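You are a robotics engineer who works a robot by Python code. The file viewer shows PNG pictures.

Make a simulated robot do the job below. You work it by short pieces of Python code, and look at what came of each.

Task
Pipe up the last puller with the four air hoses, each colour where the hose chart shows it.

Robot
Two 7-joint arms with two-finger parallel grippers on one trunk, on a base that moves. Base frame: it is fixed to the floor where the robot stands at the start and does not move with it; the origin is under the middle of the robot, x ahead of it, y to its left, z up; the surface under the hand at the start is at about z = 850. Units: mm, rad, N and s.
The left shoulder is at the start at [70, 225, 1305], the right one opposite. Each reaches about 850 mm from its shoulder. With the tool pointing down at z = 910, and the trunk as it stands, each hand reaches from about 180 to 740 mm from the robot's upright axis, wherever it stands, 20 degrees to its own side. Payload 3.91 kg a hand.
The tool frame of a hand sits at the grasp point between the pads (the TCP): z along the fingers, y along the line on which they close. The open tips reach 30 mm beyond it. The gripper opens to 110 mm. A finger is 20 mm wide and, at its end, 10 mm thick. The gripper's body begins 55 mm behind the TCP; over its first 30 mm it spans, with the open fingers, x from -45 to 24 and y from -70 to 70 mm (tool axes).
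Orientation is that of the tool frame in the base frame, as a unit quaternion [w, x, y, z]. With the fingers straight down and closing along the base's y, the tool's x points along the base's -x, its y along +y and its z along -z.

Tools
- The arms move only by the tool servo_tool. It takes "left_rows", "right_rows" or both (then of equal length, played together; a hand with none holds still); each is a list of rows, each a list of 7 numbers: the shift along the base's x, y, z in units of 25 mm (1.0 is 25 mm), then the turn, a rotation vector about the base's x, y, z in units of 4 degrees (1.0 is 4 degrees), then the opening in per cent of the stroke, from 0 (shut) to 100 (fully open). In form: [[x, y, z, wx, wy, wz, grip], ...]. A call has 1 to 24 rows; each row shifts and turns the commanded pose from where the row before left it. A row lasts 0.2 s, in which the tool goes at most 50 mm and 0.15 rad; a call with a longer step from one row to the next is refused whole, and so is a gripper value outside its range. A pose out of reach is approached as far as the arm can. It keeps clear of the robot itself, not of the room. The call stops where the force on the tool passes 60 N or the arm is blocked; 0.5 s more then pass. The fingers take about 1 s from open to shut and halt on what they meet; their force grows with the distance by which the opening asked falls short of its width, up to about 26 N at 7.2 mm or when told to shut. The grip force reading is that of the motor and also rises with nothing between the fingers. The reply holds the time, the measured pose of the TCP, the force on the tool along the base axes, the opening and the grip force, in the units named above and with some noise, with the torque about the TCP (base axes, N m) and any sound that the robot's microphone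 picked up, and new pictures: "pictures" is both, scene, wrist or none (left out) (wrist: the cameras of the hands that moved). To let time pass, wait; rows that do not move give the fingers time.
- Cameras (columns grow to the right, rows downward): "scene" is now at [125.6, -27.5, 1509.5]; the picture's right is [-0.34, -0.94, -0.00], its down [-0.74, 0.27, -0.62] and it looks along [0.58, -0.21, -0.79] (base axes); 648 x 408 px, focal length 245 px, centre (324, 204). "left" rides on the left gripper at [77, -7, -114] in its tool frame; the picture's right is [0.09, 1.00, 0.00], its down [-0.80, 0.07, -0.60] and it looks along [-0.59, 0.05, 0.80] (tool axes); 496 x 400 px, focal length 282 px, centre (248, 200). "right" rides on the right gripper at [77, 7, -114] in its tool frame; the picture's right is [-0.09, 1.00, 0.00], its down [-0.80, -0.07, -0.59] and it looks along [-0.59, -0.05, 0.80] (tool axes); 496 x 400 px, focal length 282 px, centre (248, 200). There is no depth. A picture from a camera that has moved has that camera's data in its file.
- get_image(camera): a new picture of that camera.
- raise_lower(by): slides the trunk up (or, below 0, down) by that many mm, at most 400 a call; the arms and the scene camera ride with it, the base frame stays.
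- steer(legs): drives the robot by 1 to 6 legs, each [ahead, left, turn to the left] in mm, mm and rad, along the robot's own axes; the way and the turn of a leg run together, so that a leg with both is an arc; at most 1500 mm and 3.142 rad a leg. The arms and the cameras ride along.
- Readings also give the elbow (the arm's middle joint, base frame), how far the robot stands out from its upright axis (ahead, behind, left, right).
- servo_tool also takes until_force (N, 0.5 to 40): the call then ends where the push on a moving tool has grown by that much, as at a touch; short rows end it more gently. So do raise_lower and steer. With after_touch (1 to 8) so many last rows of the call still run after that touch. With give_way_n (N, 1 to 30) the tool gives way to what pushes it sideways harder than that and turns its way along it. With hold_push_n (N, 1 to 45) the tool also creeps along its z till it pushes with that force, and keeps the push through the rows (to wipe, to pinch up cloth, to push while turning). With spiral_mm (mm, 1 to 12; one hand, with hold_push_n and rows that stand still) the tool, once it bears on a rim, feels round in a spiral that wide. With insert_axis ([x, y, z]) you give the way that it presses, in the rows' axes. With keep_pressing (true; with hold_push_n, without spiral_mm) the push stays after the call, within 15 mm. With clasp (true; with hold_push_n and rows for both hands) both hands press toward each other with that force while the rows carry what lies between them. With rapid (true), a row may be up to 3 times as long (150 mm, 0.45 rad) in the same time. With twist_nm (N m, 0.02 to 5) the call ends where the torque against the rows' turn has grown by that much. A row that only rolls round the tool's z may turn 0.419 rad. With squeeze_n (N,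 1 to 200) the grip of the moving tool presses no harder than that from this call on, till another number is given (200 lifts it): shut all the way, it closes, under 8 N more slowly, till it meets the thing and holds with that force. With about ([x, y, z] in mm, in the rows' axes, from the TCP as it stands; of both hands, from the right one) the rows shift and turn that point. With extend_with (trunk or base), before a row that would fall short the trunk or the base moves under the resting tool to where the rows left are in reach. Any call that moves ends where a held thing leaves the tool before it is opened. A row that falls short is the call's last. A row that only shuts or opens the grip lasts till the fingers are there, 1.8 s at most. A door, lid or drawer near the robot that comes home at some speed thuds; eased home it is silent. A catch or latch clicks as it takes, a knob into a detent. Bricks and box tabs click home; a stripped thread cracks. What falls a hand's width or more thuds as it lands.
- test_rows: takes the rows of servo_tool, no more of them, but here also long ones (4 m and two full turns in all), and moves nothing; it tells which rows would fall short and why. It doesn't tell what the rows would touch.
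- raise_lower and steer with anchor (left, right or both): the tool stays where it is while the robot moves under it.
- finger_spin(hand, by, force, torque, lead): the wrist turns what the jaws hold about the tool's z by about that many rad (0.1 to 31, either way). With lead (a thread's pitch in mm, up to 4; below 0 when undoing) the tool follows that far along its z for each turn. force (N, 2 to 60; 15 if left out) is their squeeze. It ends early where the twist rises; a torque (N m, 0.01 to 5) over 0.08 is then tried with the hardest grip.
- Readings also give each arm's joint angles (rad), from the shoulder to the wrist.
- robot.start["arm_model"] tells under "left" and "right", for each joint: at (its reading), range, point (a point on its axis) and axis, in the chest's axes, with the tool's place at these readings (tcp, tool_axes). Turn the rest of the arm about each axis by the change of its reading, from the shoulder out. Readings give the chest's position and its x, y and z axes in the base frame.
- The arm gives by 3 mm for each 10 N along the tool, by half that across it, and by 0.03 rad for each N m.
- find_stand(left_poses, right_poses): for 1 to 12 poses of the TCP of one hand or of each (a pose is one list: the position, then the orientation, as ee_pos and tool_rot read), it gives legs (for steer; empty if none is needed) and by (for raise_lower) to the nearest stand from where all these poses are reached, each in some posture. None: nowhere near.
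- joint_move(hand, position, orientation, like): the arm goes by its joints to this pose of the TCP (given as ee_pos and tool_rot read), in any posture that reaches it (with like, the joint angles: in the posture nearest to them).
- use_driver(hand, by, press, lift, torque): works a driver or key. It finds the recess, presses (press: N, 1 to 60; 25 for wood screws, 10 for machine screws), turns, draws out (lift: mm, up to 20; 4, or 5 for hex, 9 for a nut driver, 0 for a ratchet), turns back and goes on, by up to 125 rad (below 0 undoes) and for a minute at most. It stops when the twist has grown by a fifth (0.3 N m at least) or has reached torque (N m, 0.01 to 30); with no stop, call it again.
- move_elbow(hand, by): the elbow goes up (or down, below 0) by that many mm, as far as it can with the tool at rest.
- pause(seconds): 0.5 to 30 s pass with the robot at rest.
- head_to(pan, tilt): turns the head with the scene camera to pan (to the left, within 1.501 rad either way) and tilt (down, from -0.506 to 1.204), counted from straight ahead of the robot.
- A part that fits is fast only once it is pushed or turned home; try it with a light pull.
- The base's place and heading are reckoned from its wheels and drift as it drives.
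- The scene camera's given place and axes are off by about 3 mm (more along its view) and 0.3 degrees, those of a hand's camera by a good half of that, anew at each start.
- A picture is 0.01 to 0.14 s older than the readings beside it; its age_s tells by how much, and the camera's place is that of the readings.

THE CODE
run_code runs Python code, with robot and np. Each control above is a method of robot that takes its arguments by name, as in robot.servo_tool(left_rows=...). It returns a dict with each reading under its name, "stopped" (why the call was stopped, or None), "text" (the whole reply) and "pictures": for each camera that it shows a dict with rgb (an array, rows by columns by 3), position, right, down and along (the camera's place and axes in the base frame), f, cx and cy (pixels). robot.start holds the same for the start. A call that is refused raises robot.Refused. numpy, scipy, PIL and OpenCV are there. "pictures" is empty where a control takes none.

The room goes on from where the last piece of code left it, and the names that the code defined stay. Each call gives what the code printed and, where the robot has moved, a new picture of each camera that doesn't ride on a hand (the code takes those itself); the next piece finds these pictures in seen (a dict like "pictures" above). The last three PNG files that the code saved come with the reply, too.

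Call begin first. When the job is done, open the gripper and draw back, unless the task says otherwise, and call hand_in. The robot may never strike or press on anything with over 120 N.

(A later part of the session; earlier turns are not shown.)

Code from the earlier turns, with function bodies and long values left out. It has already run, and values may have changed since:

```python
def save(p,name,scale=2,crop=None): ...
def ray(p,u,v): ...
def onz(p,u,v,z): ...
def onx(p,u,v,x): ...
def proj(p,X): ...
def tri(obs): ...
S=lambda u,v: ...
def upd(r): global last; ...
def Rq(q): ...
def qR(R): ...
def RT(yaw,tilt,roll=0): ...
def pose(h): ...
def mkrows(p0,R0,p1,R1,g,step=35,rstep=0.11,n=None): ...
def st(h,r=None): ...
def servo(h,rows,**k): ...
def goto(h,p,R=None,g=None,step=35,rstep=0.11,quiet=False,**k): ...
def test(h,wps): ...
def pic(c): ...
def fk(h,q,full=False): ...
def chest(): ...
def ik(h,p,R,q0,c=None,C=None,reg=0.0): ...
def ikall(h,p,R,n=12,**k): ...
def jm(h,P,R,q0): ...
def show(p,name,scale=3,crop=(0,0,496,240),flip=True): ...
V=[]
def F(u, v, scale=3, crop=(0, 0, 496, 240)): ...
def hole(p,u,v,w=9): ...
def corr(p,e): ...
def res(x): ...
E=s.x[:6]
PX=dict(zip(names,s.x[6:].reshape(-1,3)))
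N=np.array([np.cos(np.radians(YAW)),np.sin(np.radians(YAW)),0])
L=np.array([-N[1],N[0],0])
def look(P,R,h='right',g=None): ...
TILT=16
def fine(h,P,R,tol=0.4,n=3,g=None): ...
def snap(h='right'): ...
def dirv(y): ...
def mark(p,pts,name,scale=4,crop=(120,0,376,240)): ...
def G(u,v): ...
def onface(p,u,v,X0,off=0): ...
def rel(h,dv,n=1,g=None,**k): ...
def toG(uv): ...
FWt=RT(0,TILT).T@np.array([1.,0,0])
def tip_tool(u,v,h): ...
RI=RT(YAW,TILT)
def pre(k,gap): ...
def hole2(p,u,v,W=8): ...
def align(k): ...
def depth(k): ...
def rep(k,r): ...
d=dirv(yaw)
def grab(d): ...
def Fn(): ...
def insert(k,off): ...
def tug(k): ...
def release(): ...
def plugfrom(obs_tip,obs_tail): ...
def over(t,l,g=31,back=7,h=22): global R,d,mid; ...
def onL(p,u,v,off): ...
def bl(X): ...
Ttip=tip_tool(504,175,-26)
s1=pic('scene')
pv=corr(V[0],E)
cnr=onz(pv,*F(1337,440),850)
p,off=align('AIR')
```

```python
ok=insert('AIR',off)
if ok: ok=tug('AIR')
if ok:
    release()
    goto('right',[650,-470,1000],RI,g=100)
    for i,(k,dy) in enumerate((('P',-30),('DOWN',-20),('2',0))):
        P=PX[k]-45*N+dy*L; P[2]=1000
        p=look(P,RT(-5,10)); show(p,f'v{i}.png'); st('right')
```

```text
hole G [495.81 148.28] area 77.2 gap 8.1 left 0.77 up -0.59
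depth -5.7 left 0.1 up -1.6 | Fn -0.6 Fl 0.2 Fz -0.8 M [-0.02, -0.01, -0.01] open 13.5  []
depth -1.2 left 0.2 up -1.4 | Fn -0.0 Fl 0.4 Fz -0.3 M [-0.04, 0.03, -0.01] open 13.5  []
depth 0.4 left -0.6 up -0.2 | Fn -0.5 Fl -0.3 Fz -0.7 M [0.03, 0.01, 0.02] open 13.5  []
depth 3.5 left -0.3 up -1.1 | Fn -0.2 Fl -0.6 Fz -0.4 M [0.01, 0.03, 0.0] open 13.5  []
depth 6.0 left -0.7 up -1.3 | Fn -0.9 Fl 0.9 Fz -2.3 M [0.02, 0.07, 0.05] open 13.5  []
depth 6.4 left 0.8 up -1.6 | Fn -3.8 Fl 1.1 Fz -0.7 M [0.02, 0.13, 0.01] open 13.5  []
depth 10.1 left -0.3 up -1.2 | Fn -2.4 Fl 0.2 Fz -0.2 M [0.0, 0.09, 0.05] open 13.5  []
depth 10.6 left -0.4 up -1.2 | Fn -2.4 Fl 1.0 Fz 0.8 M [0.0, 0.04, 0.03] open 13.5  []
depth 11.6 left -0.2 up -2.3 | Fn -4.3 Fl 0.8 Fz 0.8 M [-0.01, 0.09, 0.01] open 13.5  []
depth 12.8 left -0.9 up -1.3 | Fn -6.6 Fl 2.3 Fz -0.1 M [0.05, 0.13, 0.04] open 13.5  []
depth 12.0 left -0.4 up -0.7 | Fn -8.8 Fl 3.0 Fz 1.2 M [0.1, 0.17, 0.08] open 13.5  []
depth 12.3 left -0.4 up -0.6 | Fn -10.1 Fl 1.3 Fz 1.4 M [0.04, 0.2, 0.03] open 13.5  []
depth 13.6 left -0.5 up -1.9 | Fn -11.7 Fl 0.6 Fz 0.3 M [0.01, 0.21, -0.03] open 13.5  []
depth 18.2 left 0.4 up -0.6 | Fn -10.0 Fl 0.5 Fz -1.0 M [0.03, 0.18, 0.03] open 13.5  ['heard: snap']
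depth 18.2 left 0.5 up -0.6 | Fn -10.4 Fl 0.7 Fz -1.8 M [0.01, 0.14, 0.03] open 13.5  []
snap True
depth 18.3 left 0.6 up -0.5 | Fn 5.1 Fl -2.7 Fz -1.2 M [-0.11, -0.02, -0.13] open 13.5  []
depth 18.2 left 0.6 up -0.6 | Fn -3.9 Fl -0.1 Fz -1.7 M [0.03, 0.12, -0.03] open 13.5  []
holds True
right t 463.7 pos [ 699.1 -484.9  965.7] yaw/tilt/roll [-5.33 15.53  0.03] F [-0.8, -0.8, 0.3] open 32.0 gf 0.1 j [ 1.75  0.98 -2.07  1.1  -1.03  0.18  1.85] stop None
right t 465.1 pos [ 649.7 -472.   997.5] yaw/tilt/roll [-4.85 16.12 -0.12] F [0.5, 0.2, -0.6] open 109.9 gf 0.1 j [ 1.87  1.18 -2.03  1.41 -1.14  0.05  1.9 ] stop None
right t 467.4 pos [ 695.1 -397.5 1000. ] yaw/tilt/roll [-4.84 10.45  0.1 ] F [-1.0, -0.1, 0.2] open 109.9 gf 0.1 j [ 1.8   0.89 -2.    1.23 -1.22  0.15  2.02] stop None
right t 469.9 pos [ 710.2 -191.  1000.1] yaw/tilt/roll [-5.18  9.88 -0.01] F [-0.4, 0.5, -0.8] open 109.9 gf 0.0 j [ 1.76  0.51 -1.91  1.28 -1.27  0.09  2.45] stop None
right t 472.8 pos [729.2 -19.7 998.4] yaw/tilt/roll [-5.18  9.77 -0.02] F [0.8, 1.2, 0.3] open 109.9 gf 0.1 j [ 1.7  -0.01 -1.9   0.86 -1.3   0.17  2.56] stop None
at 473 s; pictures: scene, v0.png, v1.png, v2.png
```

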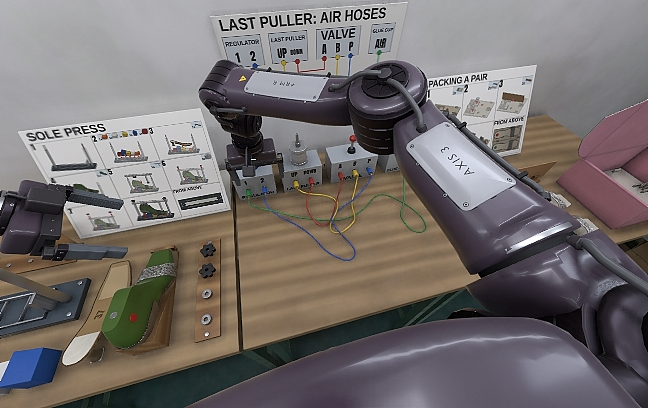

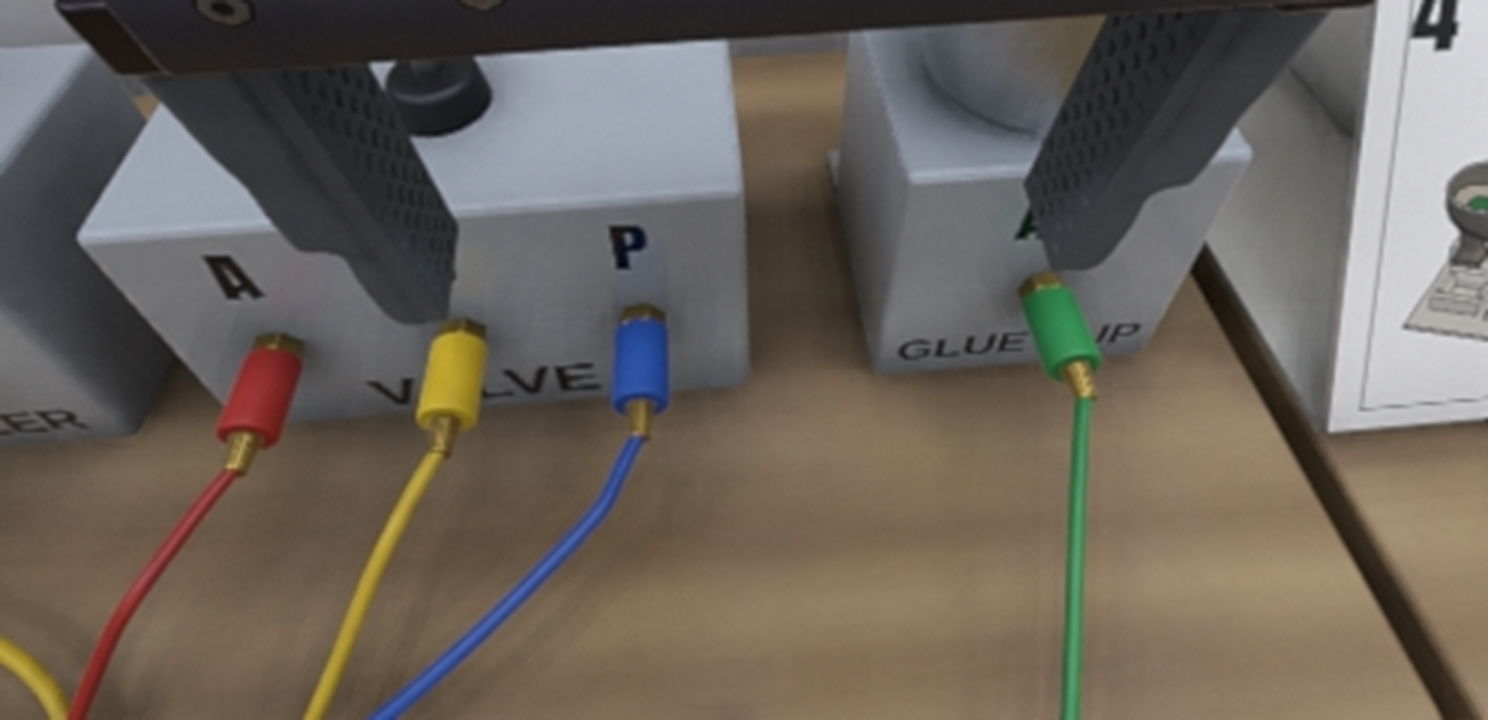

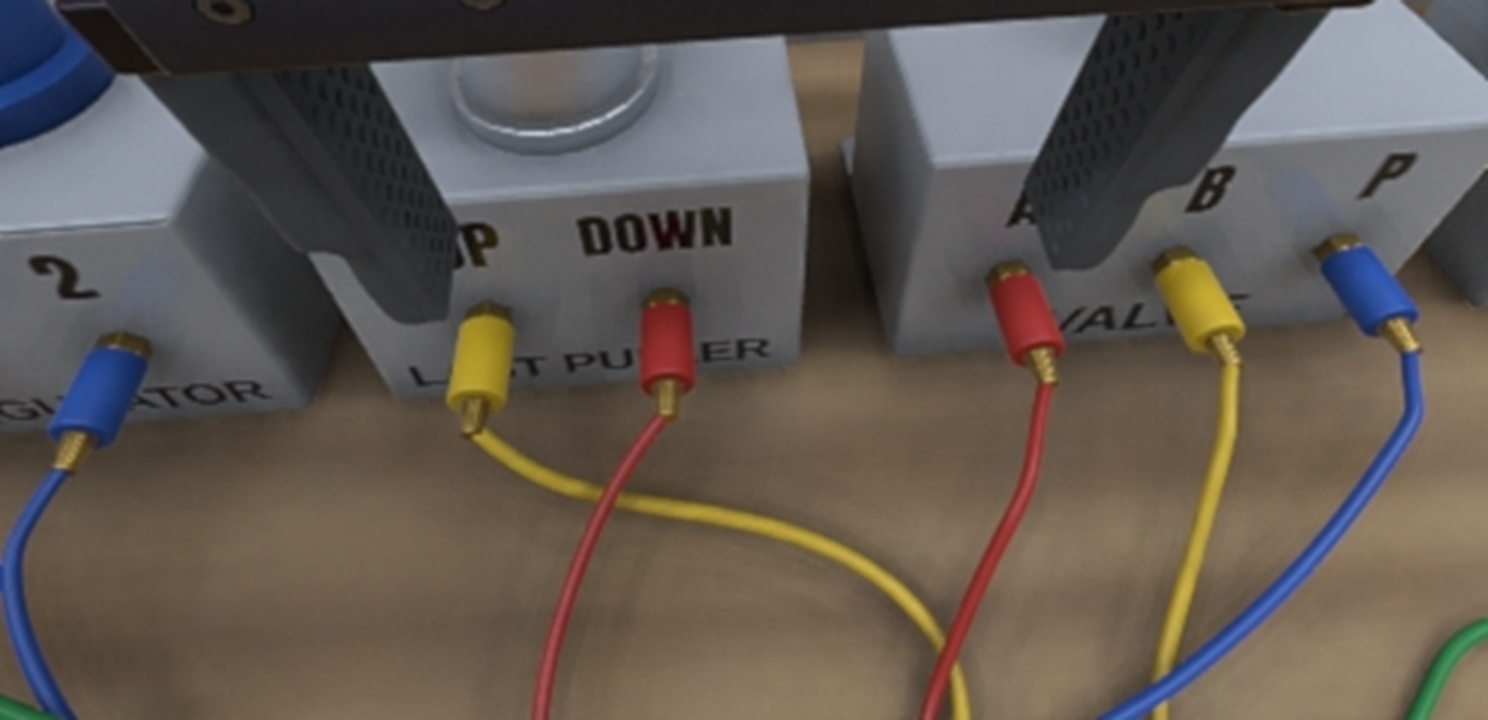

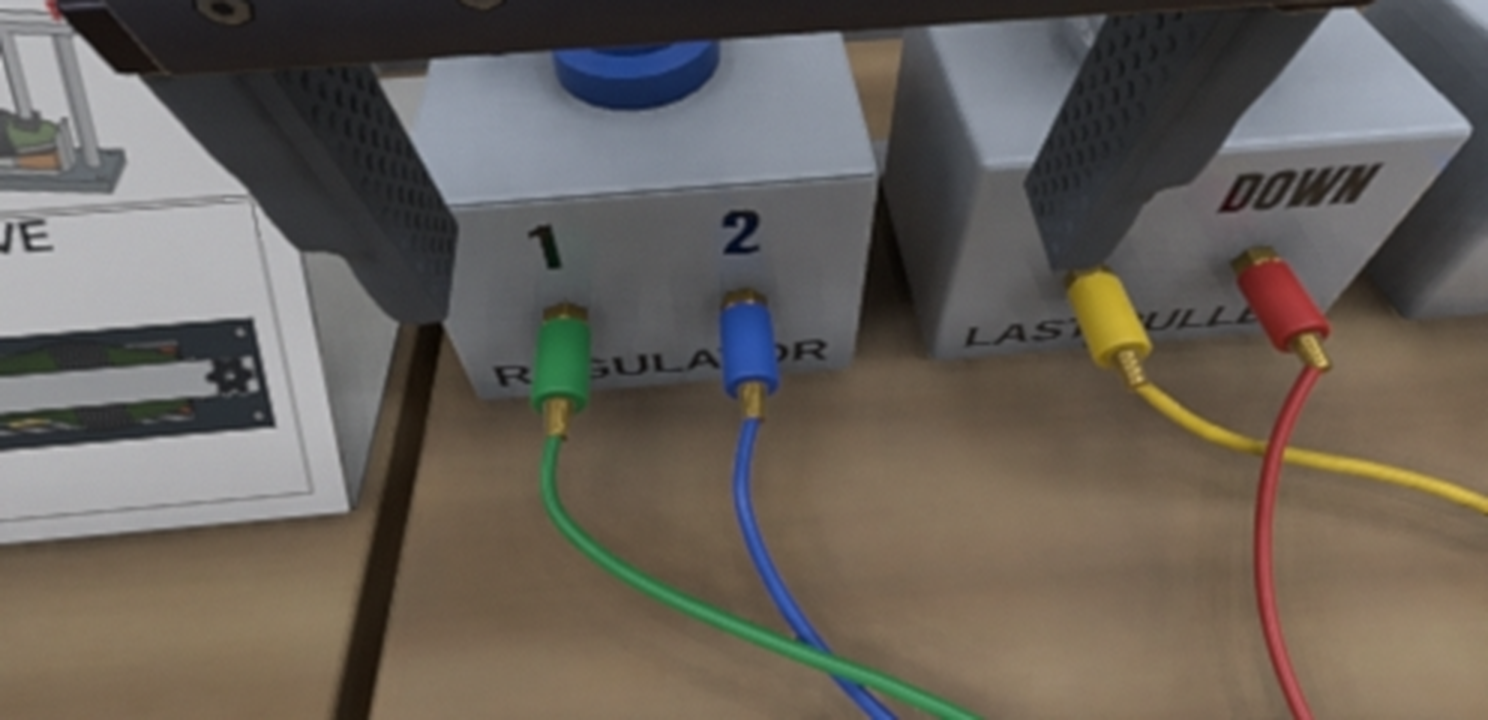

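```python
goto('right',[650,-90,1000],RT(30,10),g=100)
p=look([665,-140,985],RT(75,12)); show(p,'v0.png',3)
p=look([640,-420,985],RT(75,12)); show(p,'v1.png',3)
goto('right',[480,-440,1050],RT(0,25),g=100)
upd(robot.pause(seconds=2)); st('right'); st('left')
sc=pic('scene'); save(sc,'v2.png',4,(190,0,470,290))
```

```text
right t 475.1 pos [ 647.1  -92.9 1002.7] yaw/tilt/roll [30.01  9.91  0.19] F [-0.1, 0.3, -0.5] open 109.9 gf 0.1 j [ 1.81  0.46 -1.91  1.55 -1.19  0.12  2.15] stop None
right t 484.6 pos [ 480.9 -438.8 1049.9] yaw/tilt/roll [-0.19 25.18 -0.19] F [-0.2, 0.0, -1.1] open 109.9 gf 0.1 j [ 1.99  1.89 -1.8   2.19 -1.36 -0.14  1.86] stop None
right t 486.6 pos [ 480.5 -438.8 1049.9] yaw/tilt/roll [-0.07 25.18 -0.22] F [0.1, 0.8, 0.7] open 109.9 gf 0.1 j [ 1.98  1.89 -1.79  2.19 -1.36 -0.14  1.86] stop None
left t 486.6 pos [ 572.9  259.4 1109.9] yaw/tilt/roll [-79.79  39.85  -0.08] F [-0.8, 0.8, 0.8] open 110.1 gf 0.0 j [ 1.86  1.31 -1.72  1.81 -1.17  0.62  0.86] stop None
at 487 s; pictures: scene, v0.png, v1.png, v2.png
```

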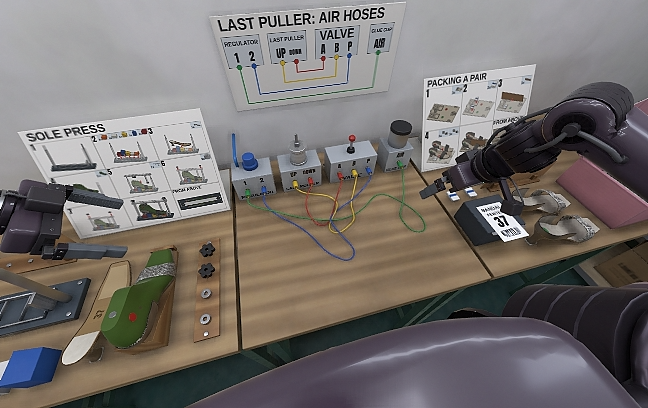

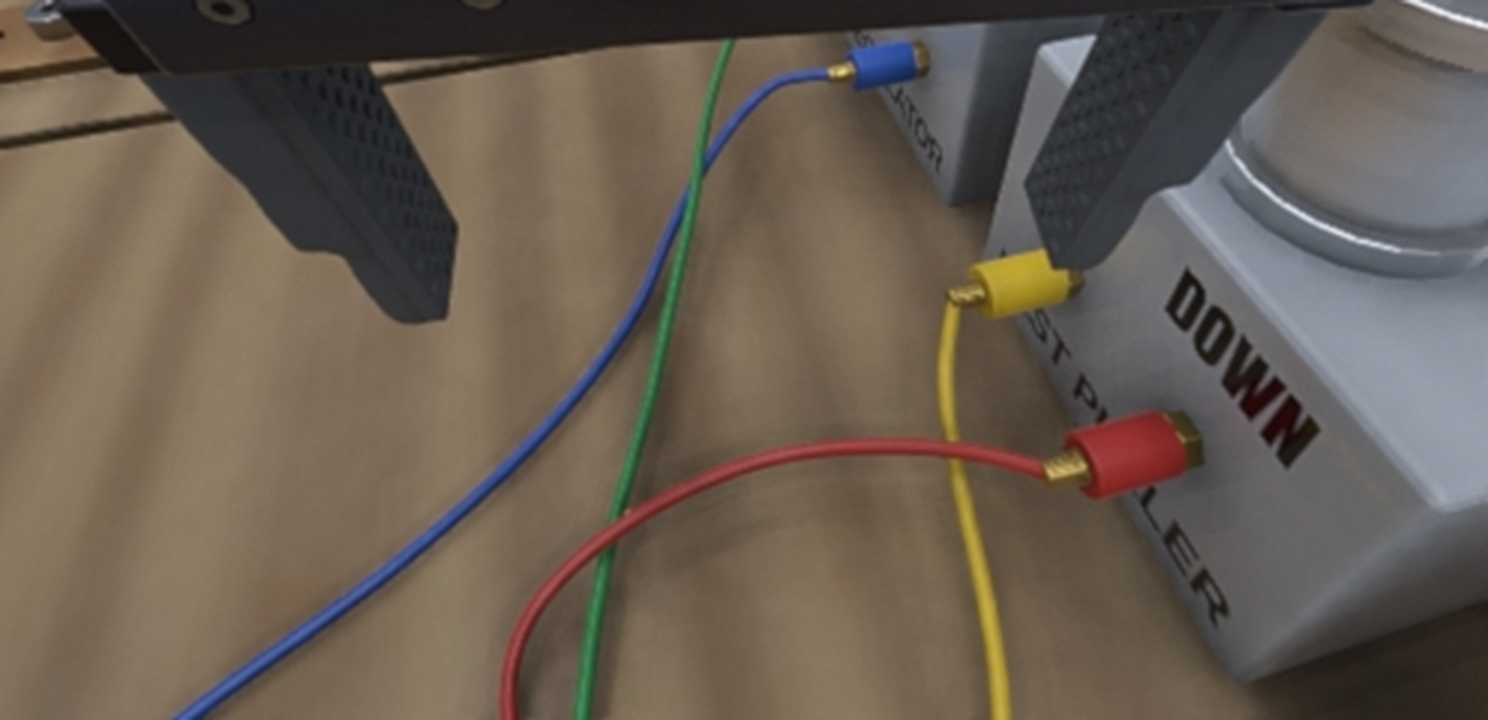

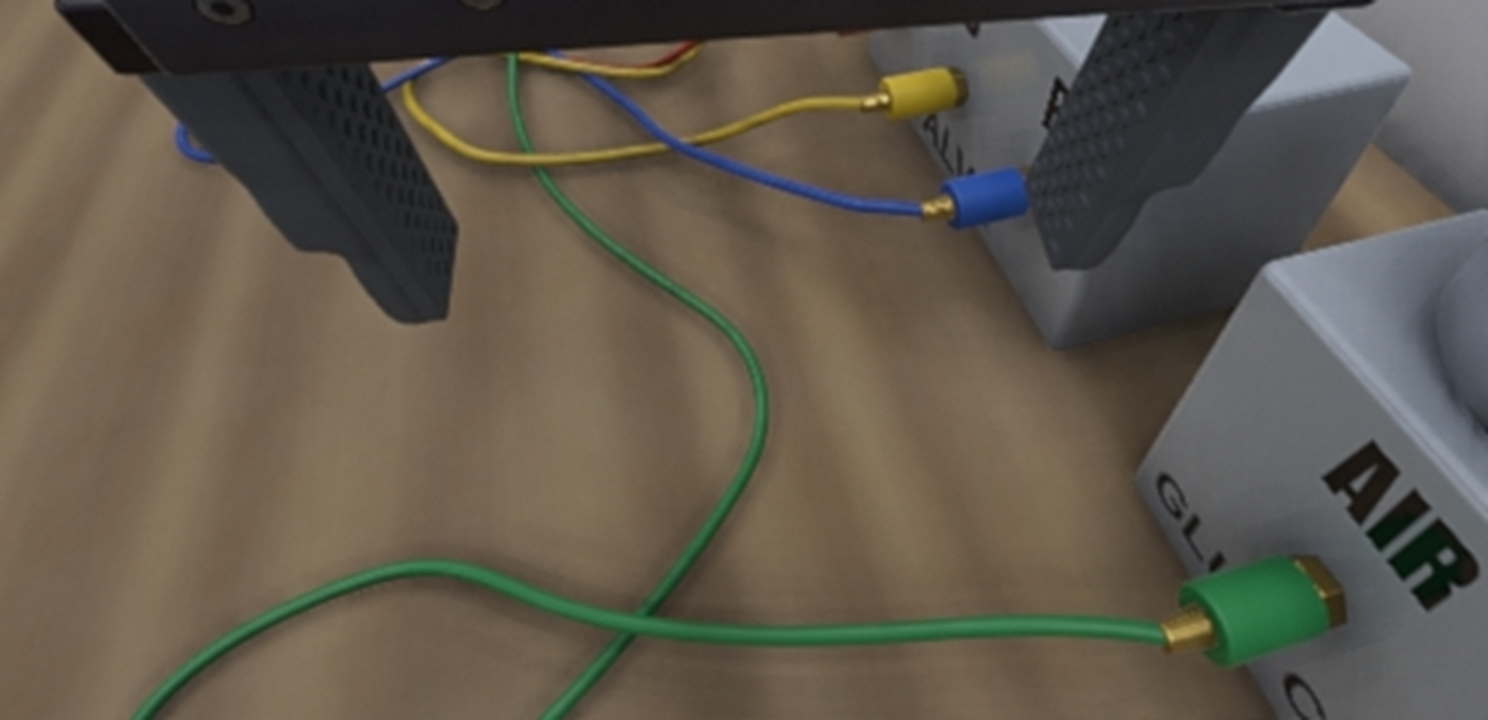

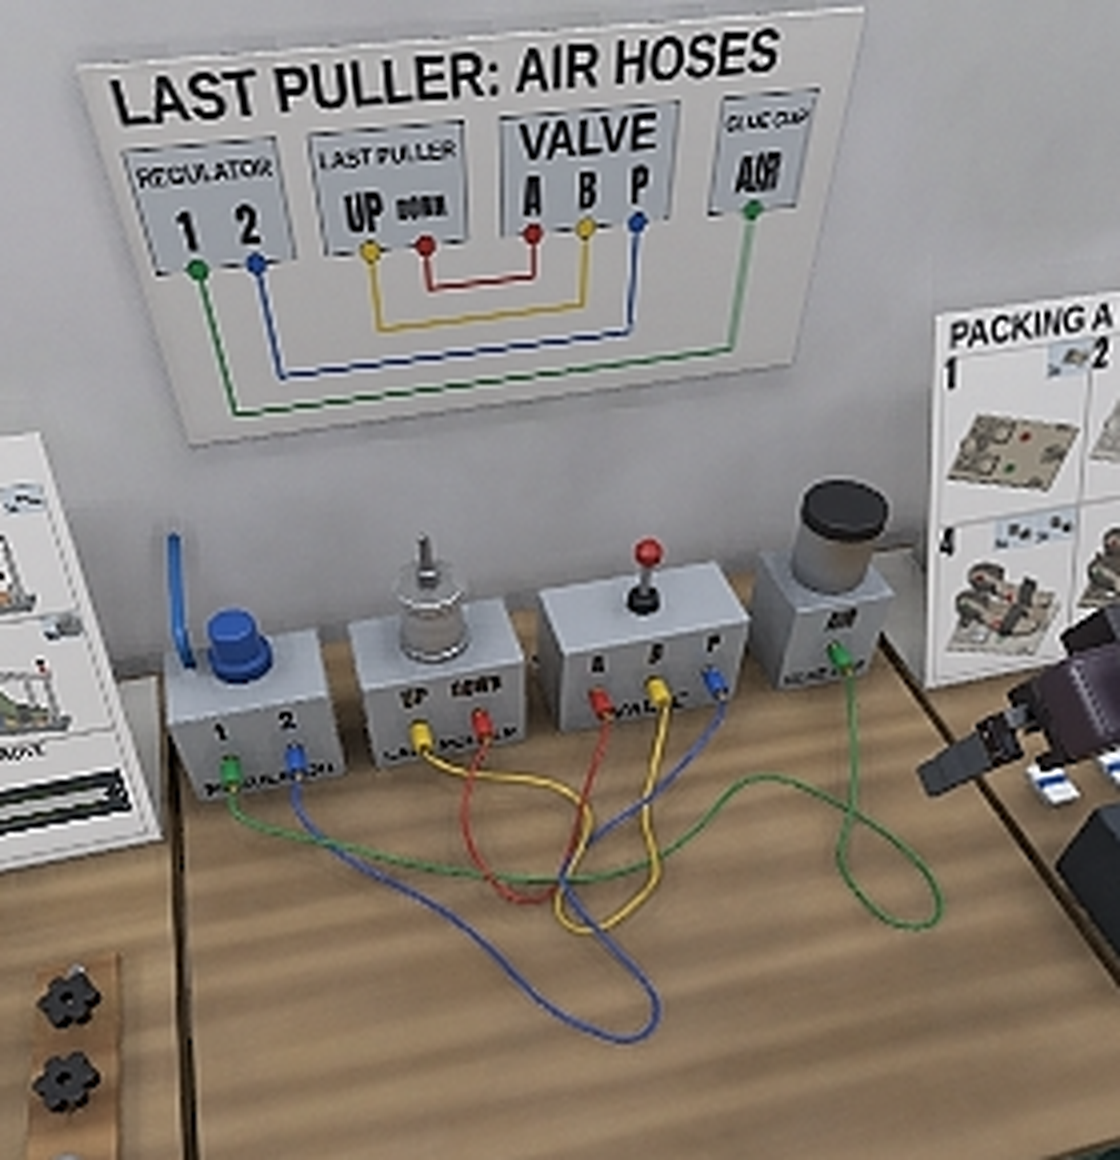

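Request:
hand_in()

```text
Handed in.
```

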